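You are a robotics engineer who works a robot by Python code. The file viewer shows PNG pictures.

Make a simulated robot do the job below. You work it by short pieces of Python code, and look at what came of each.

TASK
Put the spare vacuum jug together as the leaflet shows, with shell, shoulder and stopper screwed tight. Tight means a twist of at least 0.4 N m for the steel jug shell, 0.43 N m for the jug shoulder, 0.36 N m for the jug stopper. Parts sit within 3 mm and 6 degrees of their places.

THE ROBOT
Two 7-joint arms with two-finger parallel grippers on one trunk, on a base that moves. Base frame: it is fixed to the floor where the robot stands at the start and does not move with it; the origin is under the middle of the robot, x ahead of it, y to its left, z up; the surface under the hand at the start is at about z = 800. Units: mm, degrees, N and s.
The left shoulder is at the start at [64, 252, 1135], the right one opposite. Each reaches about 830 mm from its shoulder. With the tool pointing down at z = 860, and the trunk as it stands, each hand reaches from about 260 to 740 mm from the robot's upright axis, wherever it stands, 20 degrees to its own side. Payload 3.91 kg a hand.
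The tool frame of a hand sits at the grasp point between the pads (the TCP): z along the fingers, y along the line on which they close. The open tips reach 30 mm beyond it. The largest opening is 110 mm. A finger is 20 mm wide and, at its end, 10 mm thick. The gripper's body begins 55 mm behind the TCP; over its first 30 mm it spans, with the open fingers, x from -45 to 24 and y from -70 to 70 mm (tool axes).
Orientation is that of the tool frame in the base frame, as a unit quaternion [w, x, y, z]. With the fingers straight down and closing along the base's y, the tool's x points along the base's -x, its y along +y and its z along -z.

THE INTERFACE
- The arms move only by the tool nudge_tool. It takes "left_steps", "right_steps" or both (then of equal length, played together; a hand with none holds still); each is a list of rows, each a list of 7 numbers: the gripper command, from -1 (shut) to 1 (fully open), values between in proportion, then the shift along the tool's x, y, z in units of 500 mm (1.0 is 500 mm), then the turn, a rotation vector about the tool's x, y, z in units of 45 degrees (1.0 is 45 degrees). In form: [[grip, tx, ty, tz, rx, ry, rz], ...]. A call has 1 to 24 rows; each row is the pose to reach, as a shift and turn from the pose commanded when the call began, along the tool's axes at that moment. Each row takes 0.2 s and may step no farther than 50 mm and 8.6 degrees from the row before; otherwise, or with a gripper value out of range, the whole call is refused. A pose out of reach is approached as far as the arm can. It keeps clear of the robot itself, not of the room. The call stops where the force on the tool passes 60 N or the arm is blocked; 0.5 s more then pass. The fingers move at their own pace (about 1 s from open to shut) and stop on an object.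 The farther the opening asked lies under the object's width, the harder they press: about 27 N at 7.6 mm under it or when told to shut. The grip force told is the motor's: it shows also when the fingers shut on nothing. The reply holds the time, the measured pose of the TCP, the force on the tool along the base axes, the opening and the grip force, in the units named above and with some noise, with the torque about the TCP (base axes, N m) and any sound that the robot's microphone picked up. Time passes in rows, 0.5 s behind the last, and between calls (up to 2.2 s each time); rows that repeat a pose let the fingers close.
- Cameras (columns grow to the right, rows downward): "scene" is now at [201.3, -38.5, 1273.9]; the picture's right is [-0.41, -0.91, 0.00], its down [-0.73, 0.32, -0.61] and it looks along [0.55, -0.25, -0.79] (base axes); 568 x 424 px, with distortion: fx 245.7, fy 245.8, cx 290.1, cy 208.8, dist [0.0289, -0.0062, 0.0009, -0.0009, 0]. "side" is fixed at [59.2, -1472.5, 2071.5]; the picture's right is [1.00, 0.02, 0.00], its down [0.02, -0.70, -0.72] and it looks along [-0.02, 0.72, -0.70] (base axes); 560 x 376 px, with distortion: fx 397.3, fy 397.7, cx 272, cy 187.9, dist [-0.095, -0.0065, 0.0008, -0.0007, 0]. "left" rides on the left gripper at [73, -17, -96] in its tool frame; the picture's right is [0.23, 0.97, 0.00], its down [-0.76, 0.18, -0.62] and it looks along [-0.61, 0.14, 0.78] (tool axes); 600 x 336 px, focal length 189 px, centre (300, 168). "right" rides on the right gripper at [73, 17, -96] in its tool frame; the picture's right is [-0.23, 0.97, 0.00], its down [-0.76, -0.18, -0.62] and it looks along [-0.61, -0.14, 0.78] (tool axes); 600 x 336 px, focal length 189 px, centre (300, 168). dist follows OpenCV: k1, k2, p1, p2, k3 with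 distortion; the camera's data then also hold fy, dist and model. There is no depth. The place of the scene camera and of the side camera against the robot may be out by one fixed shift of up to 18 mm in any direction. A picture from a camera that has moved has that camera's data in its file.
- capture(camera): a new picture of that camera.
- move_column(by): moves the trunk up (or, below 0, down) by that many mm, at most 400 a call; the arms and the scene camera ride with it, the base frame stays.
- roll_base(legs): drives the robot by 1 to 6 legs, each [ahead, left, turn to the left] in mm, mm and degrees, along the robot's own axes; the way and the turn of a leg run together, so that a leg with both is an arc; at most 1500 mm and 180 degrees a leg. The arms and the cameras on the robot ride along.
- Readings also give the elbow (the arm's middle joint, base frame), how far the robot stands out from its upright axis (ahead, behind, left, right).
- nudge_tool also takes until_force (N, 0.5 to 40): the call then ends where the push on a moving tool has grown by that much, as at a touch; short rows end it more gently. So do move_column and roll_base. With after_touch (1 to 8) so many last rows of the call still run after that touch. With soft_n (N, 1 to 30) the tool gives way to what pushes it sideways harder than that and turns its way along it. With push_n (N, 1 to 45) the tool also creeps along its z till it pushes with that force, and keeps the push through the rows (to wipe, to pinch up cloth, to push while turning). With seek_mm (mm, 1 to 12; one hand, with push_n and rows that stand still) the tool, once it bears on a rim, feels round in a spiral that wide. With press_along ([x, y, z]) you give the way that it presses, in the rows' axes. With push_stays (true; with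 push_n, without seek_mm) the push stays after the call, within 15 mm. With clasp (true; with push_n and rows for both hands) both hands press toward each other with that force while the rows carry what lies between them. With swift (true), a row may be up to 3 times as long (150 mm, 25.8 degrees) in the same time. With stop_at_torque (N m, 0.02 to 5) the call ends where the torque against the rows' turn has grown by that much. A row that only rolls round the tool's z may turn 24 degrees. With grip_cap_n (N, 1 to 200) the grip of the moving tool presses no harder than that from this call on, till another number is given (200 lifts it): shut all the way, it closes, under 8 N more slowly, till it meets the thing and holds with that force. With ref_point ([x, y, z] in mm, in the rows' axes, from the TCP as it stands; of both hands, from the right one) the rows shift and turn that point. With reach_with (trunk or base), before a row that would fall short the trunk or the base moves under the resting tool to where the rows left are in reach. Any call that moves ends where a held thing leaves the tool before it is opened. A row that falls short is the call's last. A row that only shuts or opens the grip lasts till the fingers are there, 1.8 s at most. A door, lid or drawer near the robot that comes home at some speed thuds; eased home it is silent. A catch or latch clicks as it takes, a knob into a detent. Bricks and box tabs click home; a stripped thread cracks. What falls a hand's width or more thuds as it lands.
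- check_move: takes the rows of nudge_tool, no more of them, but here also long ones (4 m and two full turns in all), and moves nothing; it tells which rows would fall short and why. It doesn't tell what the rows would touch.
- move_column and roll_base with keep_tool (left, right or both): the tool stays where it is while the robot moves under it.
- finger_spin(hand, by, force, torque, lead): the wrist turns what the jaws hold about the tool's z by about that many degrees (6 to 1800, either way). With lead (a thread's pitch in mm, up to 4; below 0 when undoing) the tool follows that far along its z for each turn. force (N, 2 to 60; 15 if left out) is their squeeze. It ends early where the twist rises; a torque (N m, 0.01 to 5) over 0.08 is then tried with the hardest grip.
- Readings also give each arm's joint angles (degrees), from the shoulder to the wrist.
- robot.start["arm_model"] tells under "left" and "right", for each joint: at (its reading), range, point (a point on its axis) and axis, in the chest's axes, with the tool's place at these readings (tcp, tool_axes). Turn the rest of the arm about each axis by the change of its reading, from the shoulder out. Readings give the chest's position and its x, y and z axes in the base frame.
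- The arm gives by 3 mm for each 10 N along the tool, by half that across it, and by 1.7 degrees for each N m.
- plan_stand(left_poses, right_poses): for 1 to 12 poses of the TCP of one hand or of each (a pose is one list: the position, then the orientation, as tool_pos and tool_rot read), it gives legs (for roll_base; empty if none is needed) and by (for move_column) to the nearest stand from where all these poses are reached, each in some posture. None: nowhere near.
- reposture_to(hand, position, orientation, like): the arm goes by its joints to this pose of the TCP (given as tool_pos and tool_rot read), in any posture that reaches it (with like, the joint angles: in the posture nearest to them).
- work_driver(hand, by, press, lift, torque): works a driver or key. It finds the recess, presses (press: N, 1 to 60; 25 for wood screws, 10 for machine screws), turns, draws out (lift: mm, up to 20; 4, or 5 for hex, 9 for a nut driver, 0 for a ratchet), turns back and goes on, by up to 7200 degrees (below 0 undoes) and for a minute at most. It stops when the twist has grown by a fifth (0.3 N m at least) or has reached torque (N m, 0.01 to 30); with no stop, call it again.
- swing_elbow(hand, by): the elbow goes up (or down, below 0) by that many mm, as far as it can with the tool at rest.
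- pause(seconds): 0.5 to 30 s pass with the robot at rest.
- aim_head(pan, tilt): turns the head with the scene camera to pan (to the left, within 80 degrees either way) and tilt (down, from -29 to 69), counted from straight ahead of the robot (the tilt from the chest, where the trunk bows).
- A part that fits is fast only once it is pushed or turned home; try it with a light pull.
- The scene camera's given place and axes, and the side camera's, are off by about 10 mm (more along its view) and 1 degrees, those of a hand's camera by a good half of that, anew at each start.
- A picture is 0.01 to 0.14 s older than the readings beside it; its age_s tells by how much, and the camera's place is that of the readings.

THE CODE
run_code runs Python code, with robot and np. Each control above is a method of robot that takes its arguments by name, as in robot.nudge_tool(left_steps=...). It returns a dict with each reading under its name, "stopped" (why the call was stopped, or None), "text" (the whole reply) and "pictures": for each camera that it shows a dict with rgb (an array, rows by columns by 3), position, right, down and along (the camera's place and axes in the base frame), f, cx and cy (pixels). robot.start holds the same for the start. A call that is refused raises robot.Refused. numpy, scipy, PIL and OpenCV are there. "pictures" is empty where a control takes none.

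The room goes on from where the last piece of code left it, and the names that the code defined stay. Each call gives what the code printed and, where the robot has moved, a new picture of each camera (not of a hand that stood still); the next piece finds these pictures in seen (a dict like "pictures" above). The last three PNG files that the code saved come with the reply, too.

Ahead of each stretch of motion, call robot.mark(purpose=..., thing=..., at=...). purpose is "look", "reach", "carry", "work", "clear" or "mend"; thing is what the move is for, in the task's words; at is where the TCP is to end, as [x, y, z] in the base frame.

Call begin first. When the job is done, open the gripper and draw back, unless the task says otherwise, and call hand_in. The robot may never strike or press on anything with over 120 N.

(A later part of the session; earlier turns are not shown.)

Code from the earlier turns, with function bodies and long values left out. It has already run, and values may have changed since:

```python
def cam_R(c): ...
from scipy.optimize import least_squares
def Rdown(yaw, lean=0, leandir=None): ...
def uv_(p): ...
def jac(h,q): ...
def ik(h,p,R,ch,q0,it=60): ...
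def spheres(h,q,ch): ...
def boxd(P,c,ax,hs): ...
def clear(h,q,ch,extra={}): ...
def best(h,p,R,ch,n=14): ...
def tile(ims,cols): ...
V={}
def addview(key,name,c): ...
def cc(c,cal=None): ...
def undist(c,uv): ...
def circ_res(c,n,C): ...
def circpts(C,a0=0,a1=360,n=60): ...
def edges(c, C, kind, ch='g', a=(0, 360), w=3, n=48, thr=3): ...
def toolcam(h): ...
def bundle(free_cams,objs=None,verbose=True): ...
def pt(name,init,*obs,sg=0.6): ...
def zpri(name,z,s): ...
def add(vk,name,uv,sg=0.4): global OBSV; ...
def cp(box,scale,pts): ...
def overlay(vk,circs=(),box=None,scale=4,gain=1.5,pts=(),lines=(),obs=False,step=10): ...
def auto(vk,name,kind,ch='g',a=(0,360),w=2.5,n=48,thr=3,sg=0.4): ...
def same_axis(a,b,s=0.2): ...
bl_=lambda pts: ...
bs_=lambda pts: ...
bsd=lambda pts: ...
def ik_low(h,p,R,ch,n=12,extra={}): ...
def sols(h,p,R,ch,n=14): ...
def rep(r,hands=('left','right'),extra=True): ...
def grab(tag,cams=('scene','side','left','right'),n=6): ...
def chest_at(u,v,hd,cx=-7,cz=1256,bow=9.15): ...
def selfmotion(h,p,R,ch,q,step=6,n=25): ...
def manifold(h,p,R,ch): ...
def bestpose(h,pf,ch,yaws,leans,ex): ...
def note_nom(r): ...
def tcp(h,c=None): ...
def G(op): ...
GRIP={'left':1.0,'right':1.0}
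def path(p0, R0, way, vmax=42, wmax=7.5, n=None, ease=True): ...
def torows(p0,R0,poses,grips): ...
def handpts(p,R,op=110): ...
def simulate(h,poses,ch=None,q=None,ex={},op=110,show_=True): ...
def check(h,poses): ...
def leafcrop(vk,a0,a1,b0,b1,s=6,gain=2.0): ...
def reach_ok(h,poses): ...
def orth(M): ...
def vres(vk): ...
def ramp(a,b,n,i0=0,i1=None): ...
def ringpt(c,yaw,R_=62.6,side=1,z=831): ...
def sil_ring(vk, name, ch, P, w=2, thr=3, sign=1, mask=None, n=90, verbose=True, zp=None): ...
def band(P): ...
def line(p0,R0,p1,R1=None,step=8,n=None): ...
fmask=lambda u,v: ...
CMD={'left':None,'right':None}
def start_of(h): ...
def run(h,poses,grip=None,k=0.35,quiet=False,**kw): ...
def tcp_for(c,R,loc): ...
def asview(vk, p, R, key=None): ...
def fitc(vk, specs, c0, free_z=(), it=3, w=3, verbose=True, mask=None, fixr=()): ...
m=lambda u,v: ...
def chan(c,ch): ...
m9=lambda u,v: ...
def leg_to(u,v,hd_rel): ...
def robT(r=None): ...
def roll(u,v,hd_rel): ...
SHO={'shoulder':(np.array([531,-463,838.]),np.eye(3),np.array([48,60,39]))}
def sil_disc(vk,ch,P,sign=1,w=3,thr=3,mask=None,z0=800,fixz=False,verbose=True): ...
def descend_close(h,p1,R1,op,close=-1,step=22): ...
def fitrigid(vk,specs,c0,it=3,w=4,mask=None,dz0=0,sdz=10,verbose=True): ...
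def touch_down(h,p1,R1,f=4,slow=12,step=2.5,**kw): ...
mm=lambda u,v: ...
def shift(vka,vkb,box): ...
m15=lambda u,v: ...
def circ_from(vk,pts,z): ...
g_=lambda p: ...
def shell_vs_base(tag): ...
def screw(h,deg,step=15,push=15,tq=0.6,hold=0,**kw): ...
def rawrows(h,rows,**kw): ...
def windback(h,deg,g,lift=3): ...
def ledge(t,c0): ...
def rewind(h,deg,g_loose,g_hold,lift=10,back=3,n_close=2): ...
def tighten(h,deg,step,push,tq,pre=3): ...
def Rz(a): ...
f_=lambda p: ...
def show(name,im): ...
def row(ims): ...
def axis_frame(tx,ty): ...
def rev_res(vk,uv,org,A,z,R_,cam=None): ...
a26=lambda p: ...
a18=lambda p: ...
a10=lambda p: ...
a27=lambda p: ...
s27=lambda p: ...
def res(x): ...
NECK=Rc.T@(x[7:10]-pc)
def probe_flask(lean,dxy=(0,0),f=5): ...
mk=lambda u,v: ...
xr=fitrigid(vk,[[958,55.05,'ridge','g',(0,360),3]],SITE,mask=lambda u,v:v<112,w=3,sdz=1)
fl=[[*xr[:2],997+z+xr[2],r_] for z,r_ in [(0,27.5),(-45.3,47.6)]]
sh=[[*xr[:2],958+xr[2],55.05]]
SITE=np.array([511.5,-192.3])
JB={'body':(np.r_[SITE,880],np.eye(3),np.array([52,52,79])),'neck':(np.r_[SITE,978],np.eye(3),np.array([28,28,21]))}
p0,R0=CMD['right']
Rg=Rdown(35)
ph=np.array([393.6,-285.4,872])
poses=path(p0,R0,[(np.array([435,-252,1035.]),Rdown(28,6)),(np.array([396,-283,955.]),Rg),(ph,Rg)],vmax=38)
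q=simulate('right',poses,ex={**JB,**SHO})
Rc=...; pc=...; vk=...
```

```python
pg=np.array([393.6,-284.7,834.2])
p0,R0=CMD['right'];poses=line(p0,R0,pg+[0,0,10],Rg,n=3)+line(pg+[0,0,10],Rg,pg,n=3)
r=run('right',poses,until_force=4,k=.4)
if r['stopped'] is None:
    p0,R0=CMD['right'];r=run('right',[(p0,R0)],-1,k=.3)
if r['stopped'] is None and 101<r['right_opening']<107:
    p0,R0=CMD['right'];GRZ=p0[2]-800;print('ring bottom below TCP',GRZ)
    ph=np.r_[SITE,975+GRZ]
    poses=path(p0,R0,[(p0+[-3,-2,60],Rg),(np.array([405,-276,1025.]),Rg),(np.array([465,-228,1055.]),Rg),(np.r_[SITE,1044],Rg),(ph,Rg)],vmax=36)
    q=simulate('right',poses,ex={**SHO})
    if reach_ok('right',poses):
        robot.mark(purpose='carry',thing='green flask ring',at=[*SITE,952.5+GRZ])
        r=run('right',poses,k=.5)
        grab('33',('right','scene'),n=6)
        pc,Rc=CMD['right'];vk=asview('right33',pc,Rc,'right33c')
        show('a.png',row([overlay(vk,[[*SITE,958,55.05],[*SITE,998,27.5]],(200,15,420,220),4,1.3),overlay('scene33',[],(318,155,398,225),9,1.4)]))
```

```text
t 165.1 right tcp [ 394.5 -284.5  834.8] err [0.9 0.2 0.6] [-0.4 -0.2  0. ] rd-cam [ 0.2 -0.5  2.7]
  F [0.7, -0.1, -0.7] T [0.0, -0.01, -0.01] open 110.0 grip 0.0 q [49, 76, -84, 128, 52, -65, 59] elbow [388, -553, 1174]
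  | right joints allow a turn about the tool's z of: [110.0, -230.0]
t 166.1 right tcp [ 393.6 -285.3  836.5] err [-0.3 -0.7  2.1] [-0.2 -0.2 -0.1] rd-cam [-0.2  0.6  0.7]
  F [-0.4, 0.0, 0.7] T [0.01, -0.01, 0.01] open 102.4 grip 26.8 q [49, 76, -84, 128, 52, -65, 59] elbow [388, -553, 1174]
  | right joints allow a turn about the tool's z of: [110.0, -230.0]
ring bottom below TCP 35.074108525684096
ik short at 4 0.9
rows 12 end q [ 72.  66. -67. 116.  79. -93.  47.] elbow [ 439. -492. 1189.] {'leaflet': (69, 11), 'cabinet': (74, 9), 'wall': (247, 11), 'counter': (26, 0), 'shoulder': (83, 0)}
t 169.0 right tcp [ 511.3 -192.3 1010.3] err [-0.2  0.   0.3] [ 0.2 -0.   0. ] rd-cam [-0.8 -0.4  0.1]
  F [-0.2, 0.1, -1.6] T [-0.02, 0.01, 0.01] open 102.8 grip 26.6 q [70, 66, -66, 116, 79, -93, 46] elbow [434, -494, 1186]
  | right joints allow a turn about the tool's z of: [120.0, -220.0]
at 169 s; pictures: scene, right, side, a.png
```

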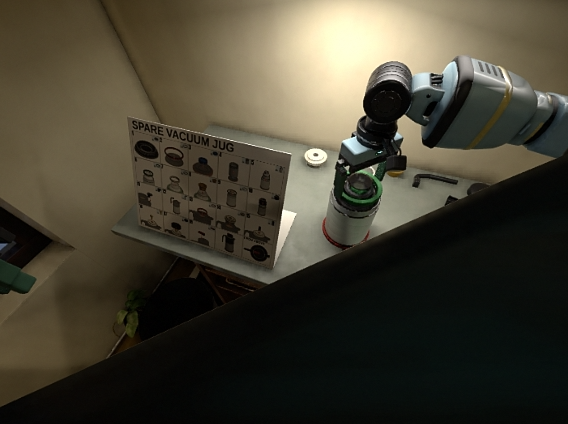

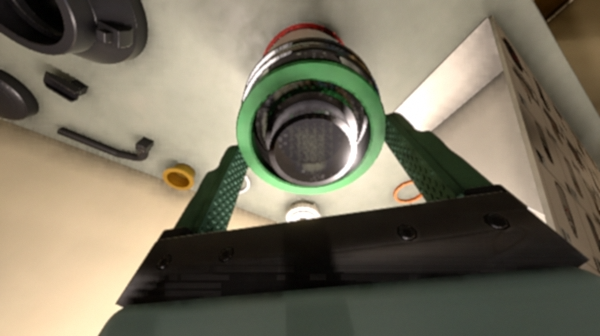

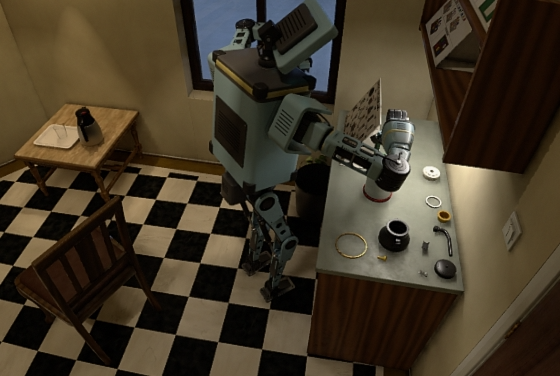

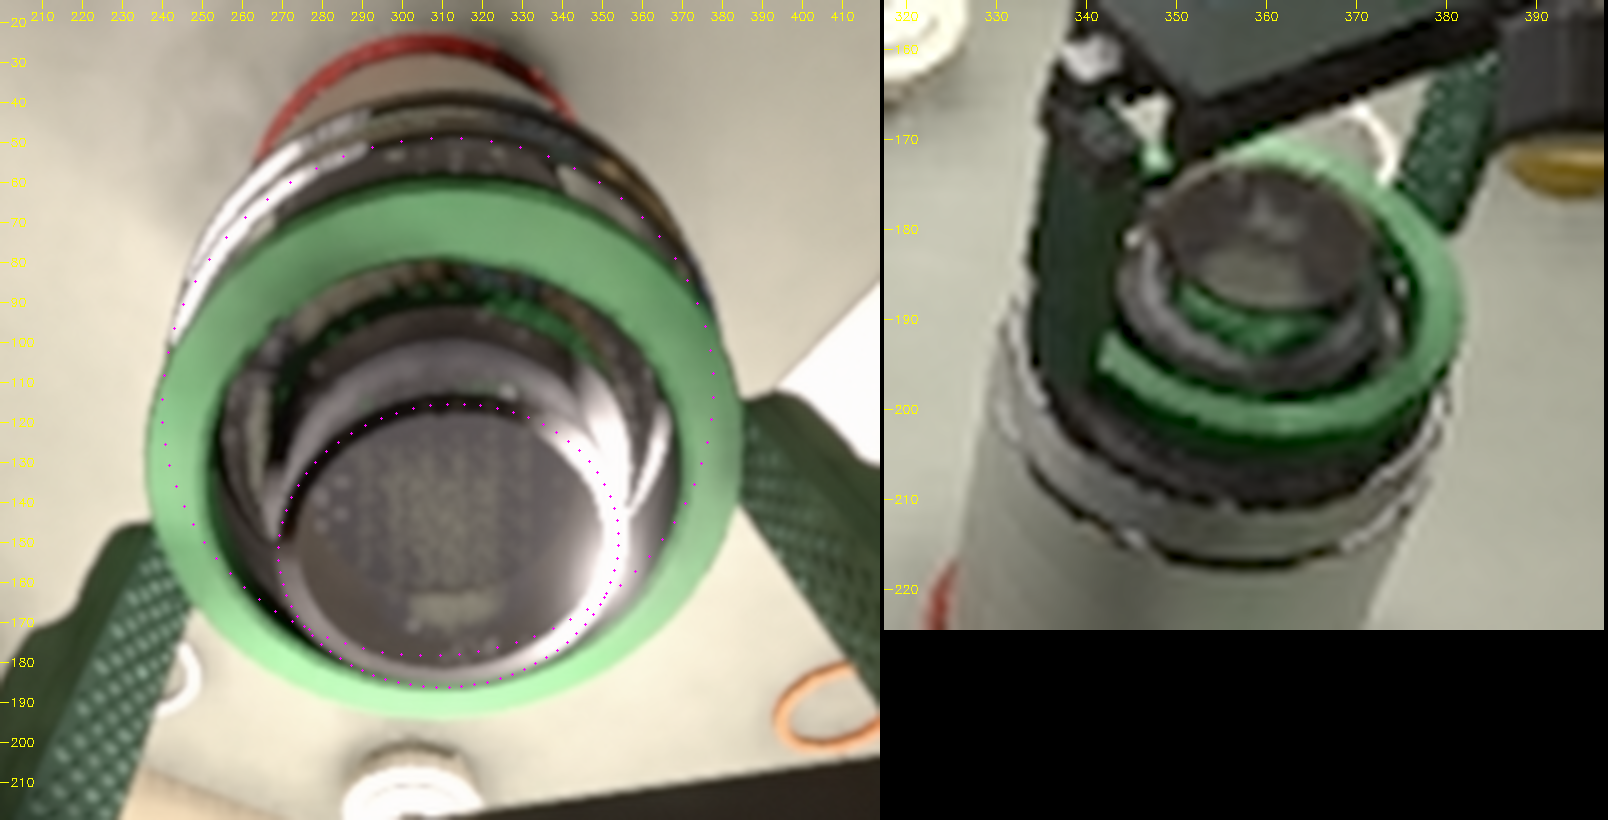

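```python
gi=fitrigid(vk,[[pc[2]-27,52.4,'-','green',(0,360),3],[pc[2]-27,42.3,'+','green',(0,360),3]],pc[:2],mask=lambda u,v:not((u<250 and v>138) or (u>378 and v>108)),w=3)
print('ring top below tcp',27-gi[2],'offset',gi[:2]-pc[:2])
jn=fitrigid(vk,[[998,27.7,'-','lg',(-90,160),2]],SITE,w=2.5,sdz=1)
js=fitrigid(vk,[[941.6,58.7,'+','g',(150,290),3]],SITE,w=2.5,sdz=1)
tgt=SITE-(gi[:2]-pc[:2]);print(tgt)
```

```text
right33c centre [ 511.39 -192.2 ] dz -1.4 n [48, 60] mean res [0.09, 0.03] rms 0.65
ring top below tcp 28.402762221589395 offset [-0.00566478  0.08577969]
right33c centre [ 506.17 -194.44] dz 4.75 n [48] mean res [0.08] rms 0.96
right33c centre [ 509.78 -192.55] dz -0.27 n [55] mean res [-0.01] rms 0.41
[ 511.50566478 -192.38577969]
at 169 s; pictures: none, as the robot has not moved
```

```python
r=touch_down('right',[511.3,-192.4,984],Rg,f=4,slow=14,step=2)
grab('34',('right','scene'),n=6)
pc,Rc=CMD['right'];vk=asview('right34',pc,Rc,'right34c')
show('a.png',row([overlay(vk,[],(205,15,415,220),4,1.3),overlay('scene34',[],(320,160,392,225),10,1.4)]))
```

```text
t 170.8 right tcp [ 510.8 -191.6  994.2] err [-0.5  0.8 10.2] [0.2 0.  0.1] rd-cam [ 0.7 -1.2  0.8]
  F [0.2, 0.4, -0.9] T [0.01, -0.01, 0.02] open 102.8 grip 26.5 q [68, 66, -66, 116, 77, -91, 46] elbow [434, -492, 1183]
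  | right joints allow a turn about the tool's z of: [130.0, -220.0]
  | stopped in row 6 (right hand): the force on the tool changed by as much as was asked; the commanded pose now lies on the row's line, as far along as the tool got
at 171 s; pictures: scene, right, side, a.png
```

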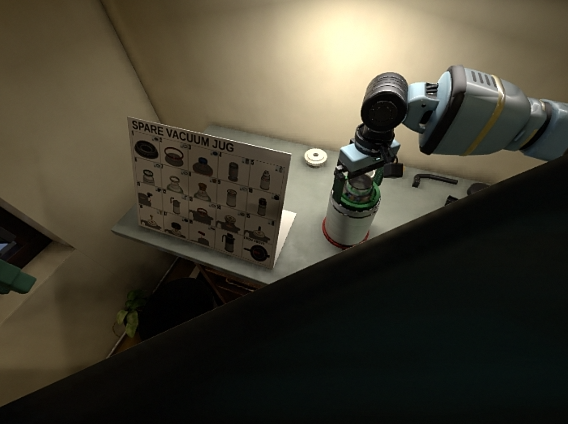

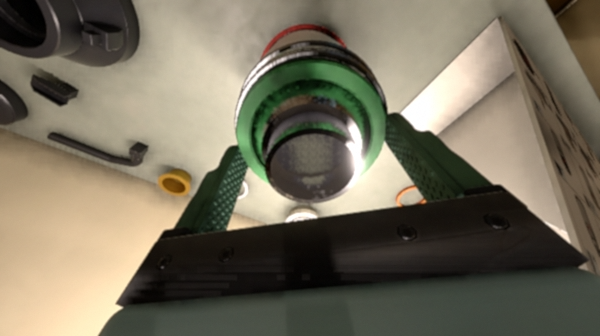

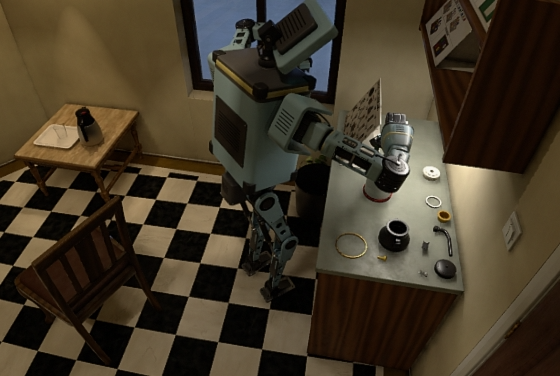

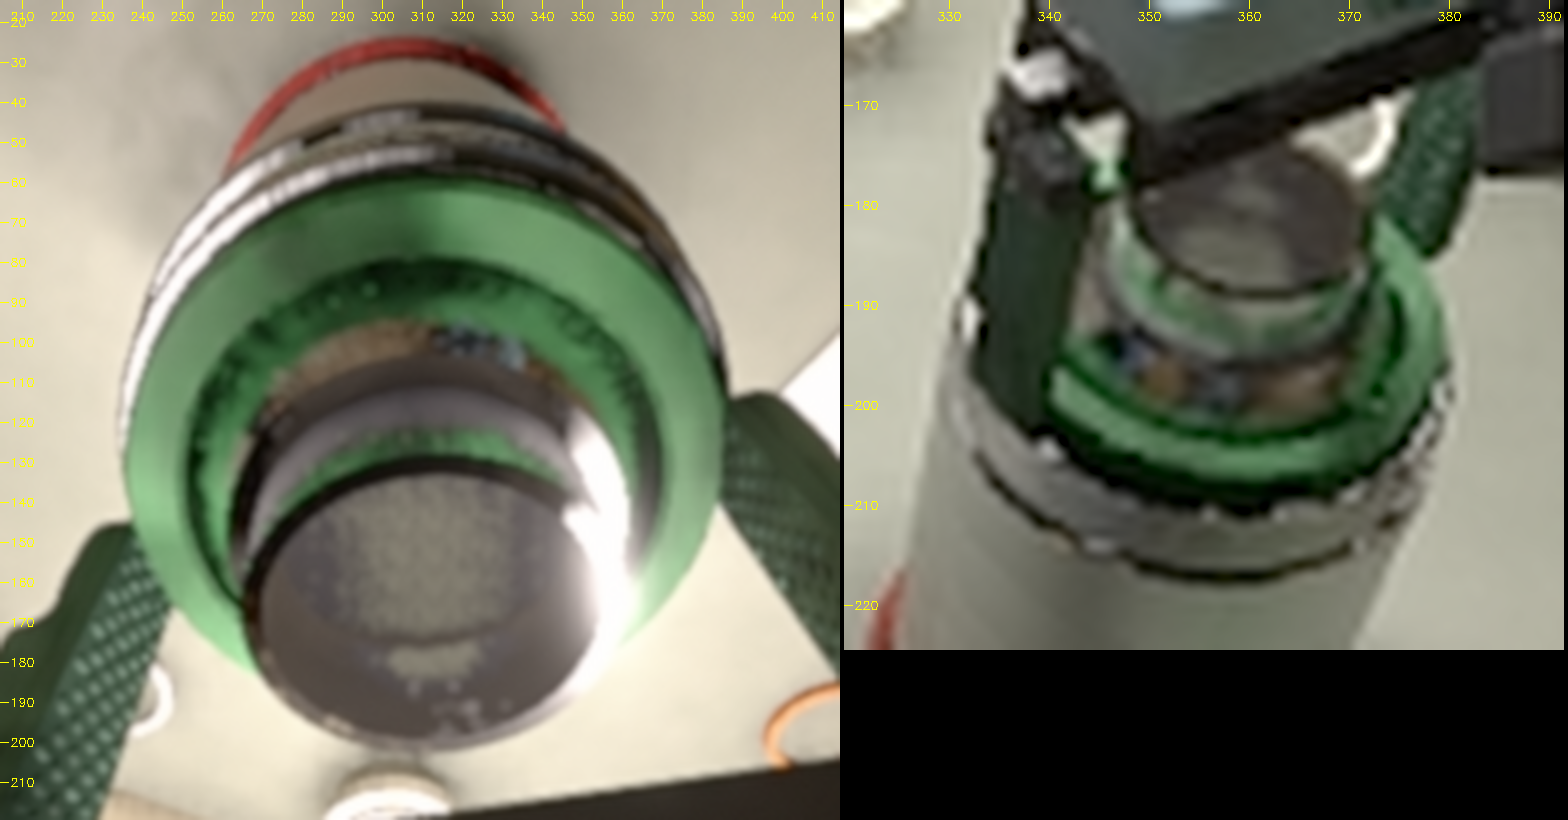

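```python
gi=fitrigid(vk,[[pc[2]-28.4,52.4,'-','green',(0,360),3]],pc[:2],mask=lambda u,v:v<112 or (v>165 and (u<262 or u>362)),w=3,sdz=.5)
a34=lambda p:cp((205,15),4,p)
for z in (957,958,959):
    x_=fitrigid(vk,[[z,55.05,'ridge','g',(140,300),3]],SITE,mask=lambda u,v:v<112,w=2.5,sdz=.01)
x_=fitrigid(vk,[[941.6,58.7,'+','g',(150,290),3]],SITE,w=2.5,sdz=1)
show('a.png',overlay(vk,[[*gi[:2],958,52.4],[*gi[:2],958,53.3],[*gi[:2],958,56.7]],(228,35,392,135),10,1.3))
```

```text
right34c centre [ 510.96 -192.63] dz -0.05 n [27] mean res [0.02] rms 0.53
right34c centre [ 511.47 -191.7 ] dz -0.0 n [32] mean res [-0.04] rms 0.23
right34c centre [ 511.41 -191.72] dz -0.0 n [32] mean res [-0.11] rms 0.36
right34c centre [ 511.03 -191.5 ] dz -0.0 n [33] mean res [-0.15] rms 0.68
right34c centre [ 510.36 -192.95] dz -1.49 n [57] mean res [-0.04] rms 0.48
at 171 s; pictures: a.png
```

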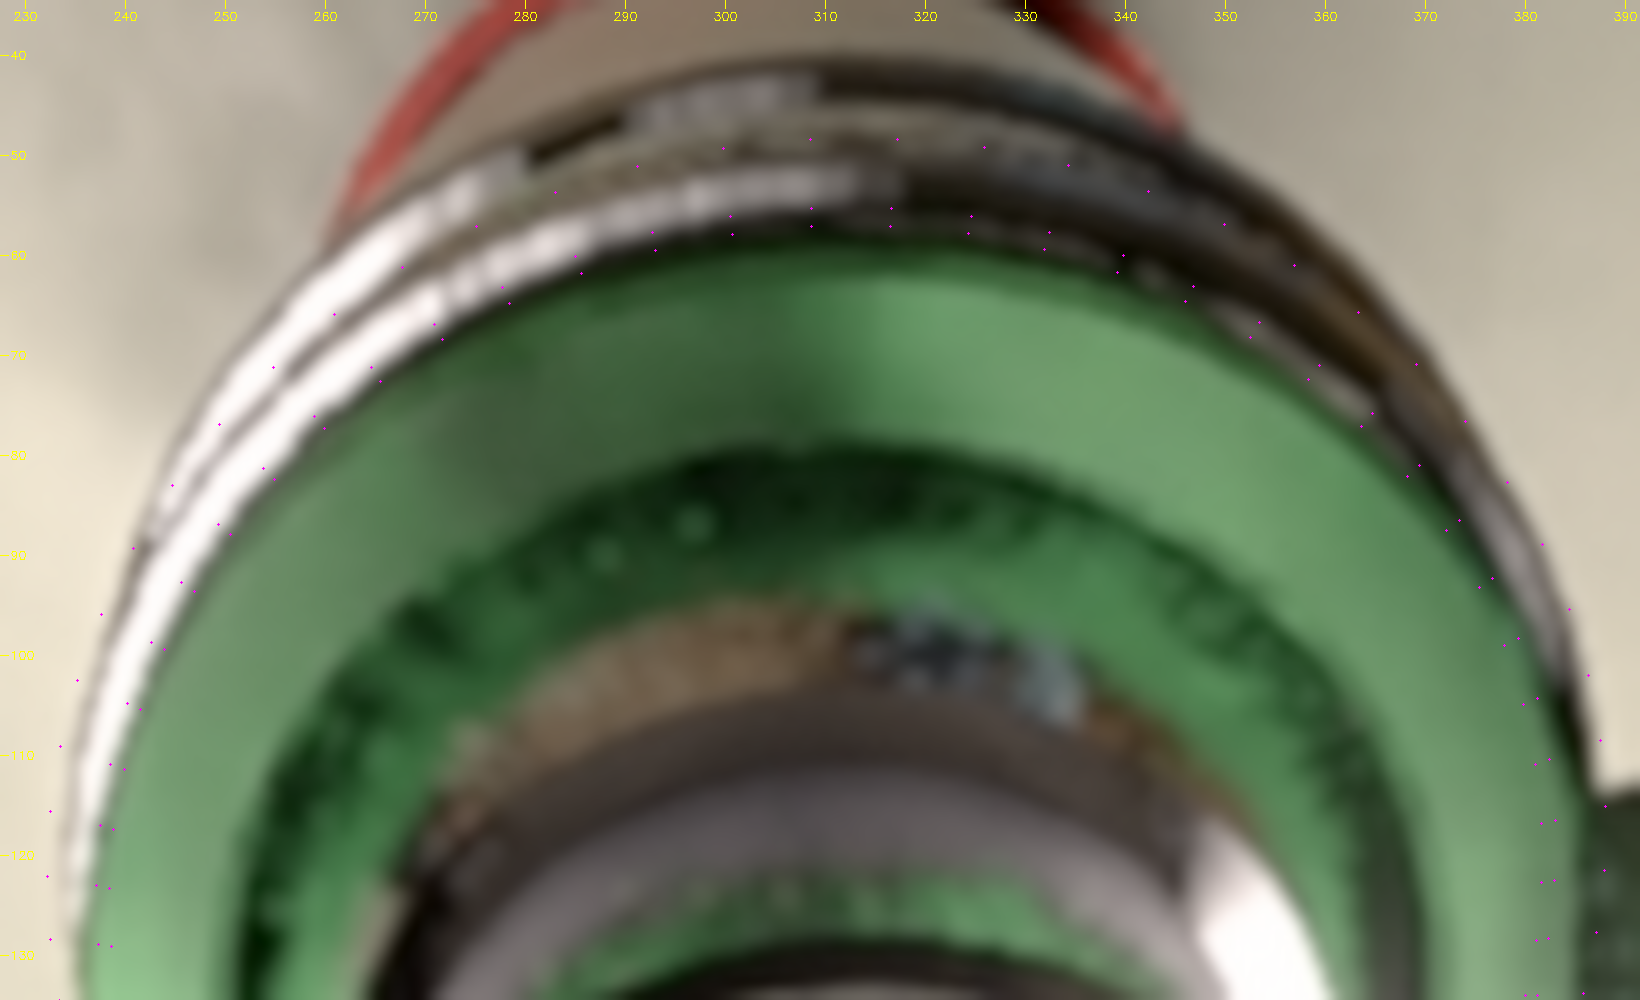

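```python
d=Rc@np.array([1.1,0.25,0]);p1=pc+d+[0,0,1.2]
r=run('right',[(p1,Rc),(p1,Rc)]+line(p1,Rc,p1-[0,0,11],step=1.6),until_force=4)
```

```text
t 172.4 right tcp [ 510.6 -192.3  994.6] err [ 0.4  0.5 10.2] [0.3 0.  0.1] rd-cam [-0.5 -0.6  0.1]
  F [0.4, 0.4, -0.9] T [0.02, -0.04, 0.03] open 102.8 grip 26.8 q [68, 66, -66, 116, 77, -91, 46] elbow [432, -492, 1184]
  | right joints allow a turn about the tool's z of: [130.0, -220.0]
  | stopped in row 6 (right hand): the force on the tool changed by as much as was asked; the commanded pose now lies on the row's line, as far along as the tool got
at 172 s; pictures: scene, side
```

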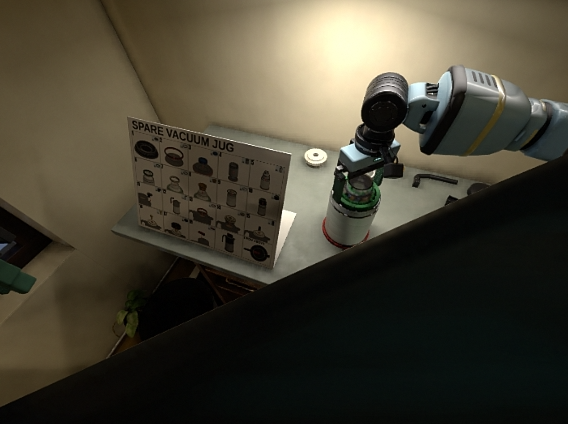

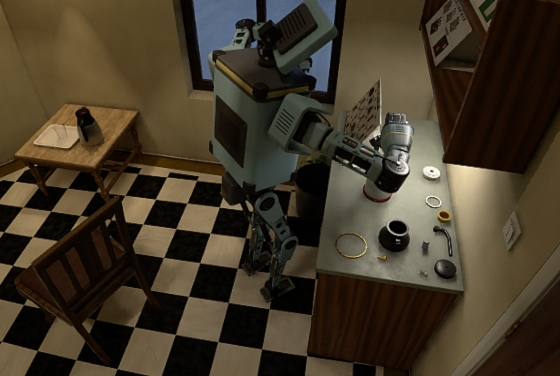

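```python
grab('35',('right','scene'),n=8)
pc,Rc=CMD['right'];vk=asview('right35',pc,Rc,'right35c')
for n,b in dict(rim=(270,38,350,57),rimL=(232,75,250,120),red=(265,15,345,36),neck=(280,125,340,150),far=(280,190,340,205),ring=(240,140,262,175),white=(280,204,325,220)).items(): print(n,shift('right34','right35',b))
show('a.png',row([overlay(vk,[],(228,35,392,135),7,1.3),overlay('scene35',[],(326,178,386,222),12,1.6)]))
```

```text
rim [0.03 0.83]
rimL [-0.05  0.44]
red [-0.26  0.46]
neck [-0.01 -0.35]
far [-0.24 -0.21]
ring [-0.    0.02]
white [-0.26  0.05]
at 172 s; pictures: a.png
```

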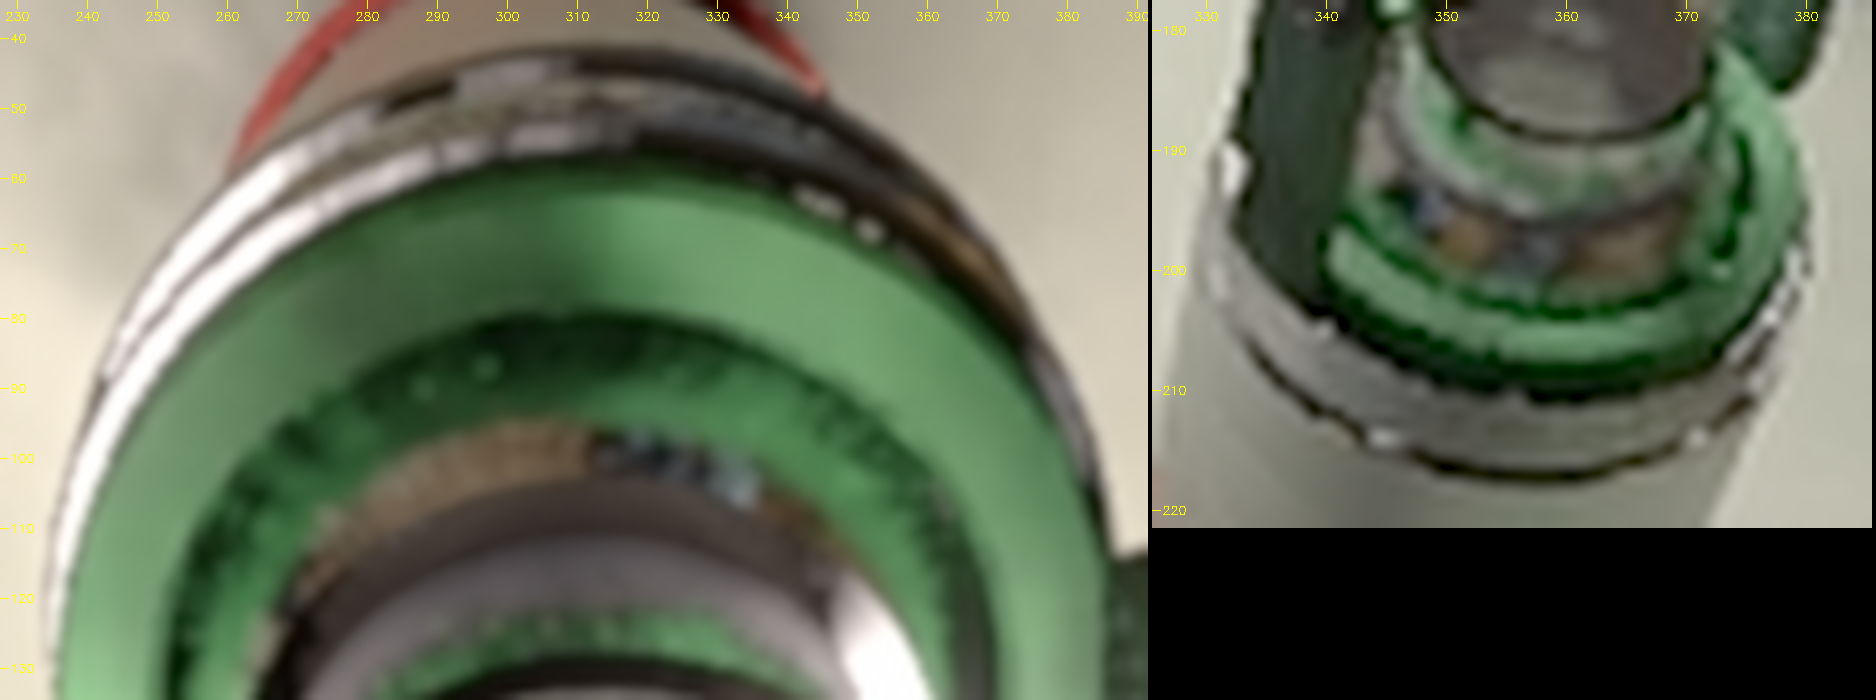

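```python
robot.mark(purpose='work',thing='green flask ring',at=[511,-192.4,988.5])
r=rawrows('right',[[-1,0,0,0,0,0,0]]*4,push_n=14,seek_mm=2)
grab('36',('right','scene'),n=6)
pc,Rc=CMD['right'];vk=asview('right36',pc,Rc,'right36c')
show('a.png',row([overlay(vk,[],(215,25,405,215),4,1.3),overlay('scene36',[],(326,172,386,222),13,1.6)]))
```

```text
t 189.6 tcp [ 509.7 -191.7  992.3] yaw 35.3 tilt [ 0.2 -0.3] F [-0.8, -1.2, 7.3] T [-0.26, 0.05, 0.04] open 102.8 grip 26.3 None
  | the right tool went since the first touch: [-0.5, 0.7, 0.0]
at 190 s; pictures: scene, side, a.png
```

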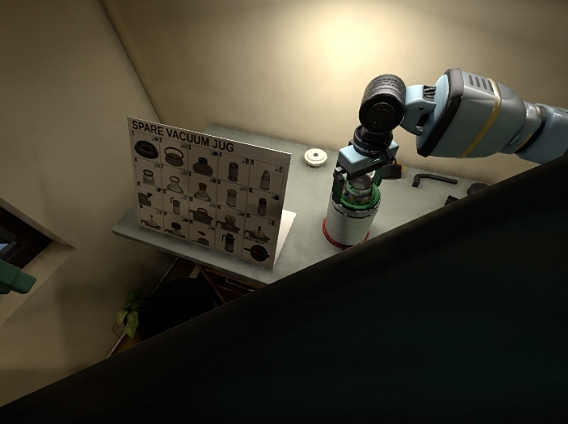

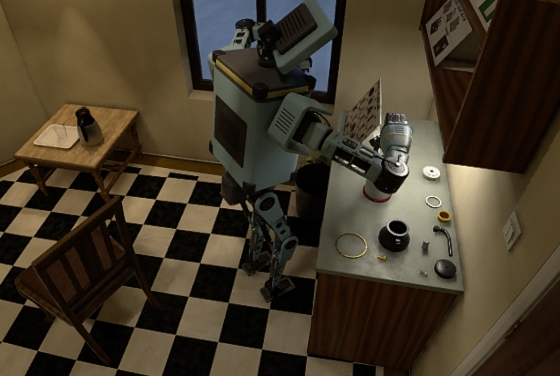

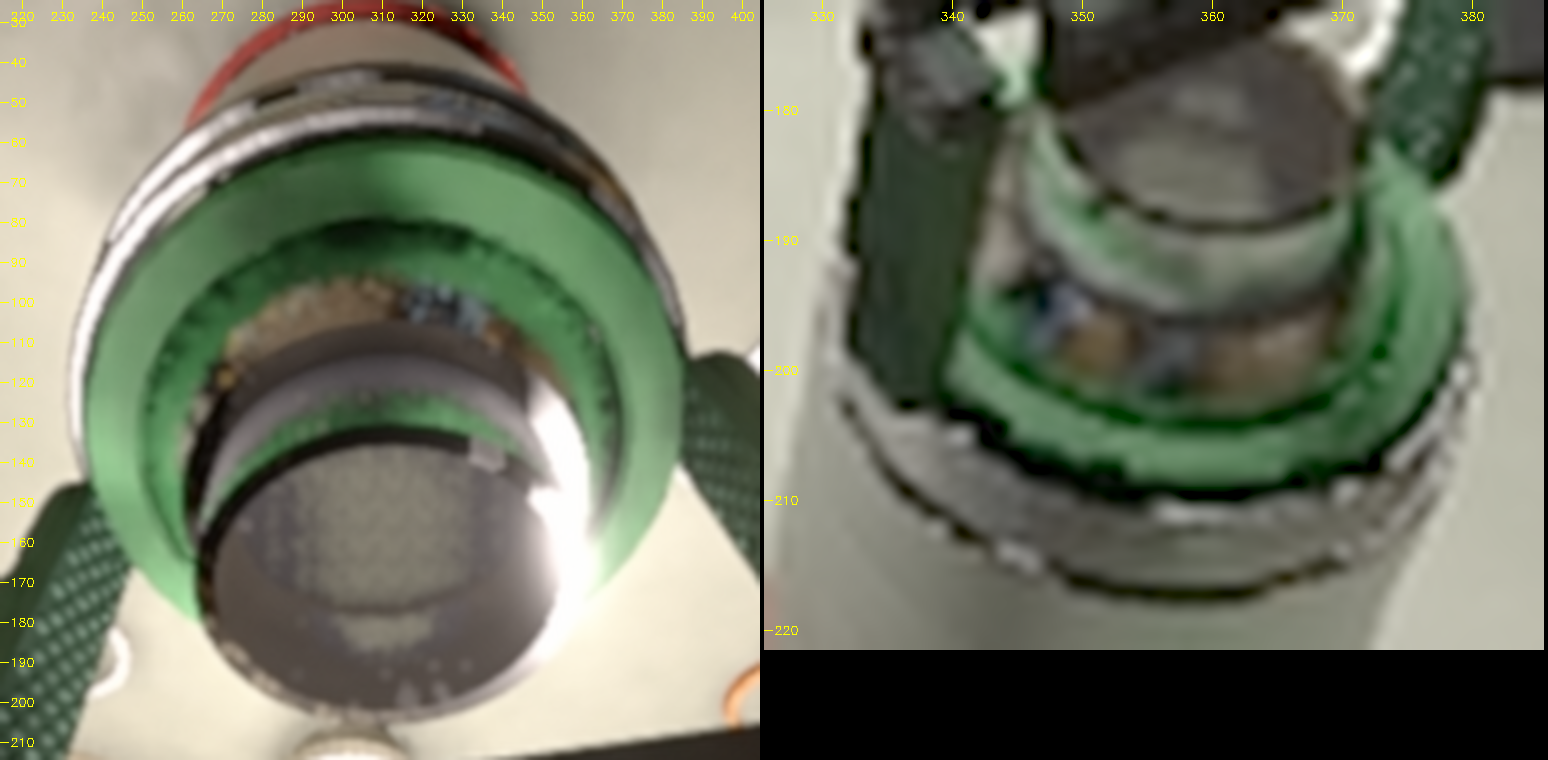

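```python
def fit_tilt(views,R_,kind,ch,org,tilt=(0,0),w=3,thr=3,it=3,fixr=True,a=(0,360)):
    # views: list of (vk,mask,offset); circle of radius R_ with free centre and tilt
    x=np.r_[org,tilt,R_].astype(float)
    for k in range(it):
        D=[];A=axis_frame(*x[3:5])
        for vk_,mk,off in views:
            c=dict(cc(V[vk_]));c['position']=A.T@(c['position']-x[:3]-off);c['right'],c['down'],c['along']=cam_R(c)@A
            uv=edges(c,[0,0,0,x[5]],kind,ch,a=a,w=w if k==0 else 2,n=90,thr=thr)
            if mk is not None: uv=uv[np.array([mk(u,v) for u,v in uv])]
            D.append((vk_,uv,np.array(off,float),cc(V[vk_])))
        s=least_squares(lambda y:np.concatenate([rev_res(v_,uv,y[:3]+off,axis_frame(*y[3:5]),0,y[5],cam) for v_,uv,off,cam in D]+[[(y[5]-R_)/(.02 if fixr else 2)]]),x,loss='soft_l1',f_scale=.3);x=s.x
    print('centre',x[:3].round(1),'axis lean',x[3:5].round(1),'r',x[5].round(1),[len(d[1]) for d in D],np.sqrt(np.mean(s.fun**2)).round(2));return x
mk=lambda u,v:not((u<250 and v>142) or (u>378 and v>108) or (v>150 and 261<u<368))
xg=fit_tilt([(vk,mk,np.zeros(3))],52.4,'-','green',[pc[0],pc[1],964],a=(0,360))
x_=fitrigid(vk,[[958,55.05,'ridge','g',(120,310),3]],SITE,mask=lambda u,v:v<125,w=2.5,sdz=1)
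a36=lambda p:cp((215,25),4,p)
for z in (996,998,1000): print(z,circ_from(vk,a36([(385,424),(270,460),(200,560),(215,655),(360,724),(480,702),(500,452)]),z))
```

```text
centre [ 509.5 -192.2  963.7] axis lean [-0.7 -0.6] r 52.4 [46] 0.27
right36c centre [ 510.5  -192.49] dz -0.93 n [39] mean res [-0.06] rms 0.39
996 [ 5.1245e+02 -1.9192e+02  2.8330e+01  3.7000e-01]
998 [ 5.1095e+02 -1.9272e+02  2.7670e+01  3.6000e-01]
1000 [ 5.0946e+02 -1.9352e+02  2.7010e+01  3.5000e-01]
at 190 s; pictures: none, as the robot has not moved
```

```python
r=rawrows('right',[[-1,0,0,0,0,0,0]]*6,push_n=20)
grab('37',('right','scene'),n=6)
pc,Rc=CMD['right'];vk=asview('right37',pc,Rc,'right37c')
for n,b in dict(rim=(270,38,350,57),red=(265,15,345,36),neck=(280,125,340,150),far=(280,190,340,208),ring=(240,140,262,175),ringnear=(290,57,340,90)).items(): print(n,shift('right36','right37',b))
print('scene ring',shift('scene36','scene37',(345,201,372,209)),'neck',shift('scene36','scene37',(348,183,370,197)))
```

```text
t 190.9 tcp [ 509.8 -191.2  991.8] yaw 35.4 tilt [ 0.2 -0.2] F [0.5, -3.0, 18.2] T [-0.32, 0.04, 0.02] open 102.8 grip 26.8 None
rim [-0.25 -0.23]
red [-0.16 -0.58]
neck [0.26 0.07]
far [ 0.04 -0.05]
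ring [-0.    0.03]
ringnear [-0.08  0.02]
scene ring [-0.11 -0.14] neck [ 0.08 -0.07]
at 191 s; pictures: scene, side
```

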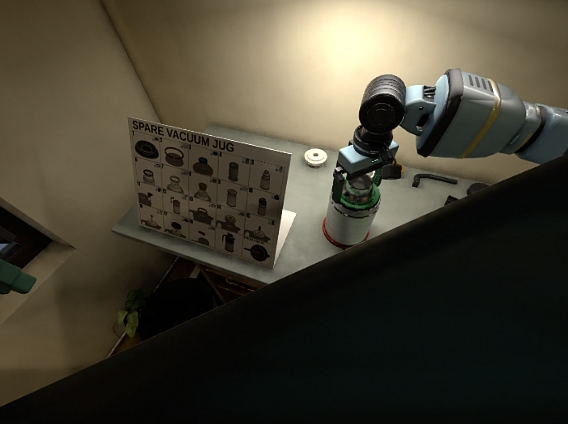

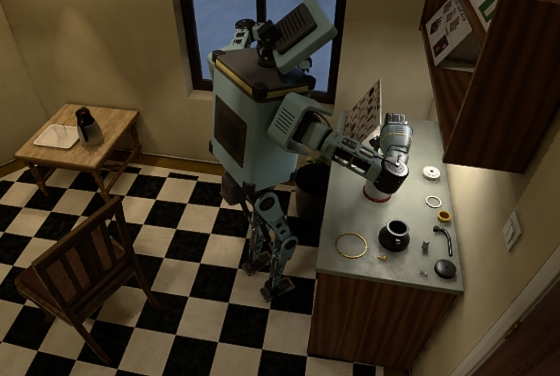

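```python
def release(h,g,unload=0,rise=12,**kw):
    p0,R0=CMD[h];up_=R0.T@np.array([0,0,1.])/500;g0=GRIP[h]
    rows=([[g0,*(up_*unload),0,0,0]] if unload else [])+[[g,*(up_*unload),0,0,0]]*2+[[g,*(up_*(unload+rise*.4)),0,0,0],[g,*(up_*(unload+rise)),0,0,0]]
    return rawrows(h,rows,**kw)
robot.mark(purpose='clear',thing='green flask ring',at=[510,-191.5,1040])
r=release('right',1,unload=6,rise=45)
grab('38',('right','scene'),n=6)
pc,Rc=CMD['right'];vk=asview('right38',pc,Rc,'right38c')
xg=fit_tilt([(vk,lambda u,v:not(v>135 and 270<u<350),np.zeros(3))],52.4,'-','green',[*SITE,964])
x_=fitrigid(vk,[[958,55.05,'ridge','g',(120,310),3]],SITE,mask=lambda u,v:v<125,w=2.5,sdz=1)
show('a.png',row([overlay(vk,[],(230,20,390,185),5,1.3),overlay('scene38',[],(324,165,388,222),13,1.6)]))
```

```text
t 192.6 tcp [ 509.4 -188.7 1035.6] yaw 35.1 tilt [0.  0.2] F [-0.3, 0.5, 0.0] T [-0.01, 0.0, 0.01] open 109.9 grip 0.1 None
centre [ 509.2 -191.5  962.4] axis lean [-1.9 -0.9] r 52.4 [65] 0.25
right38c centre [ 509.94 -191.69] dz -0.8 n [53] mean res [0.1] rms 0.57
at 193 s; pictures: scene, right, side, a.png
```

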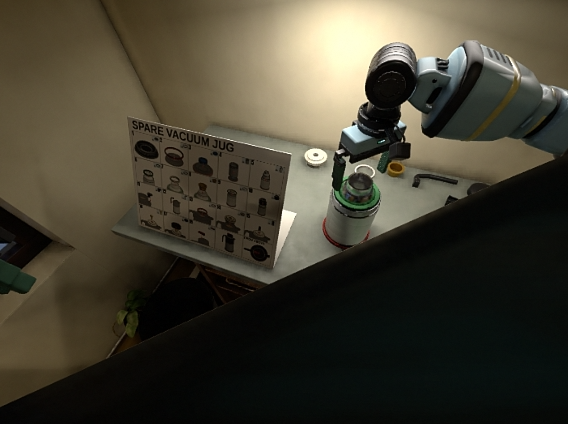

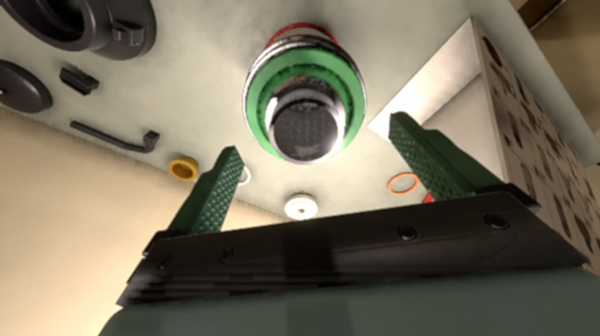

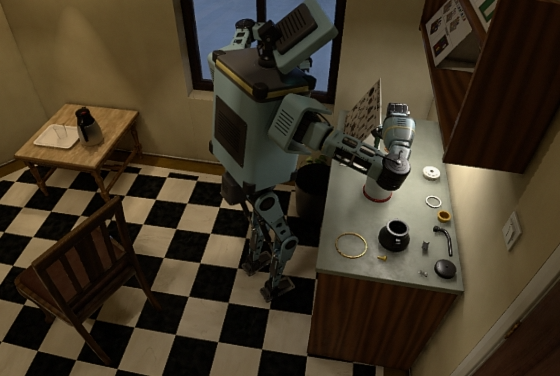

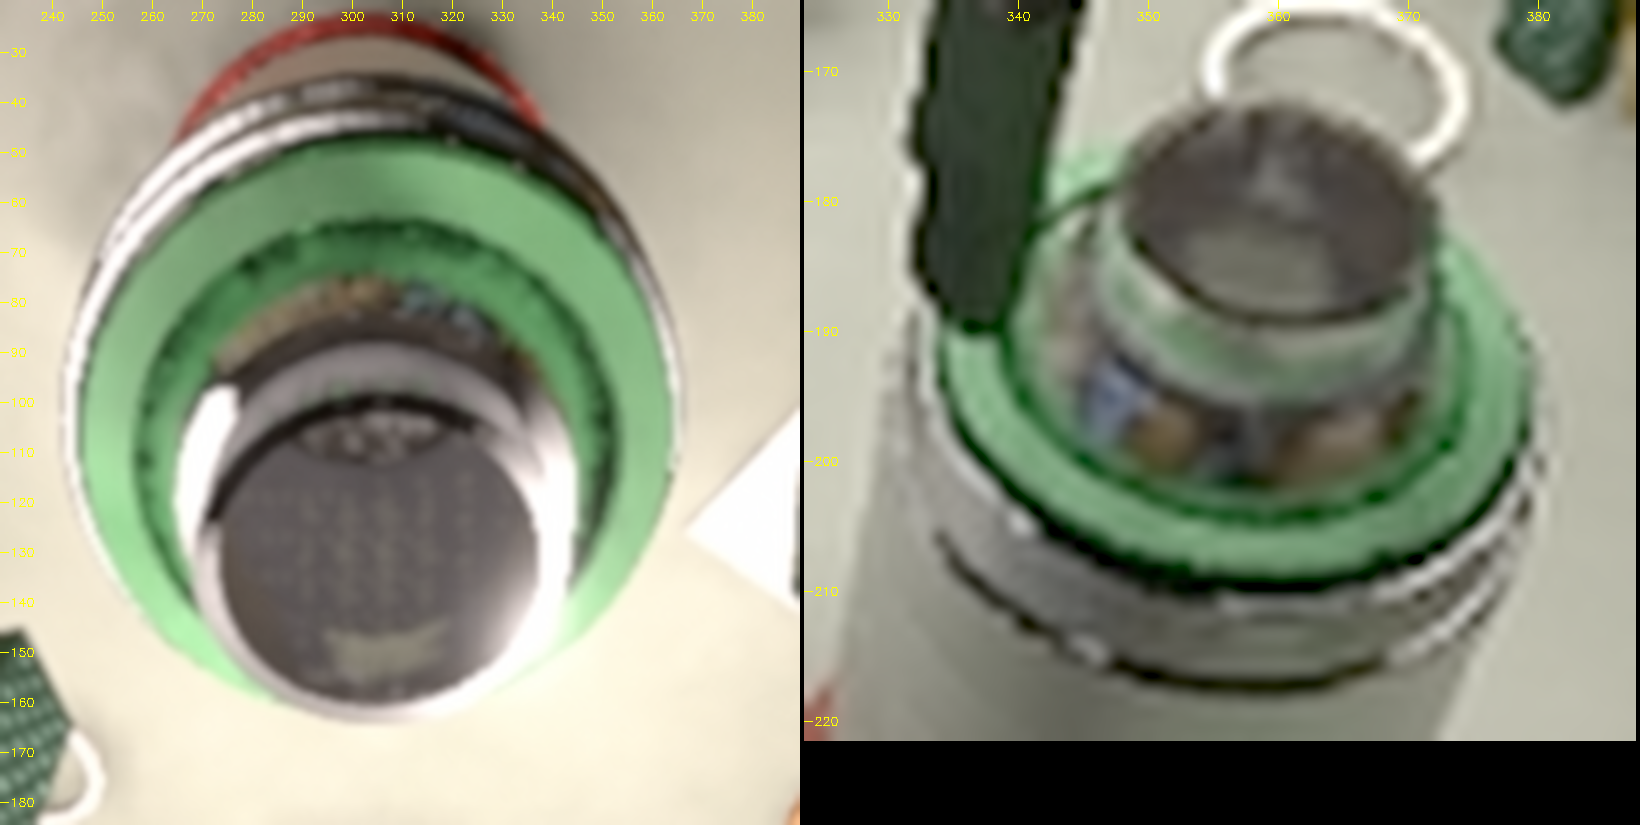

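```python
SITE=np.array([510.3,-191.9])
p0,R0=CMD['right'];Rw=Rdown(8,7);TIP=np.array([0,0,30.])
ph=tcp_for([751.5,-252.8,838],Rw,TIP)
poses=path(p0,R0,[(np.array([580,-215,1040.]),Rdown(28,2)),(np.array([700,-250,950.]),Rdown(12,6)),(ph,Rw)],vmax=40)
q=simulate('right',poses,ex={**JB,**SHO},op=86);simulate('right',[(ph-[0,0,36],Rw)],q=q,ex={**JB,**SHO},op=86)
if reach_ok('right',poses):
    robot.mark(purpose='reach',thing='white neck ring',at=(ph-[0,0,35]).tolist())
    r=run('right',poses,ramp(1,G(84),len(poses),2,6),k=.5)
    grab('39',('right',),n=6)
    pc,Rc=CMD['right'];vk=asview('right39',pc,Rc,'right39c')
    show('a.png',overlay(vk,[[751.5,-252.8,z,r_] for z in (800,807) for r_ in (28.2,34.5)],(90,50,380,190),6,0.9))
```

```text
rows 10 end q [ 67.  45. -63.  47.  69. -71.  25.] elbow [ 457. -391. 1132.] {'leaflet': (84, 0), 'cabinet': (47, 2), 'wall': (26, 9), 'counter': (37, 9), 'body': (47, 2), 'neck': (9, 0), 'shoulder': (130, 9)}
rows 1 end q [ 65.  41. -63.  39.  69. -67.  21.] elbow [ 455. -370. 1118.] {'leaflet': (212, 0), 'cabinet': (172, 0), 'wall': (26, 0), 'counter': (1, 0), 'body': (55, 0), 'neck': (57, 0), 'shoulder': (118, 0)}
t 195.1 right tcp [ 748.1 -253.6  866.9] err [ 0.2 -0.3 -0.9] [-0.2  0.   0.2] rd-cam [-0.1 -1.6  1.5]
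  F [0.5, 0.4, -0.8] T [0.01, 0.01, 0.03] open 84.2 grip 0.0 q [67, 45, -62, 46, 68, -71, 24] elbow [455, -387, 1132]
  | right joints allow a turn about the tool's z of: [150.0, -190.0]
at 195 s; pictures: scene, right, side, a.png
```

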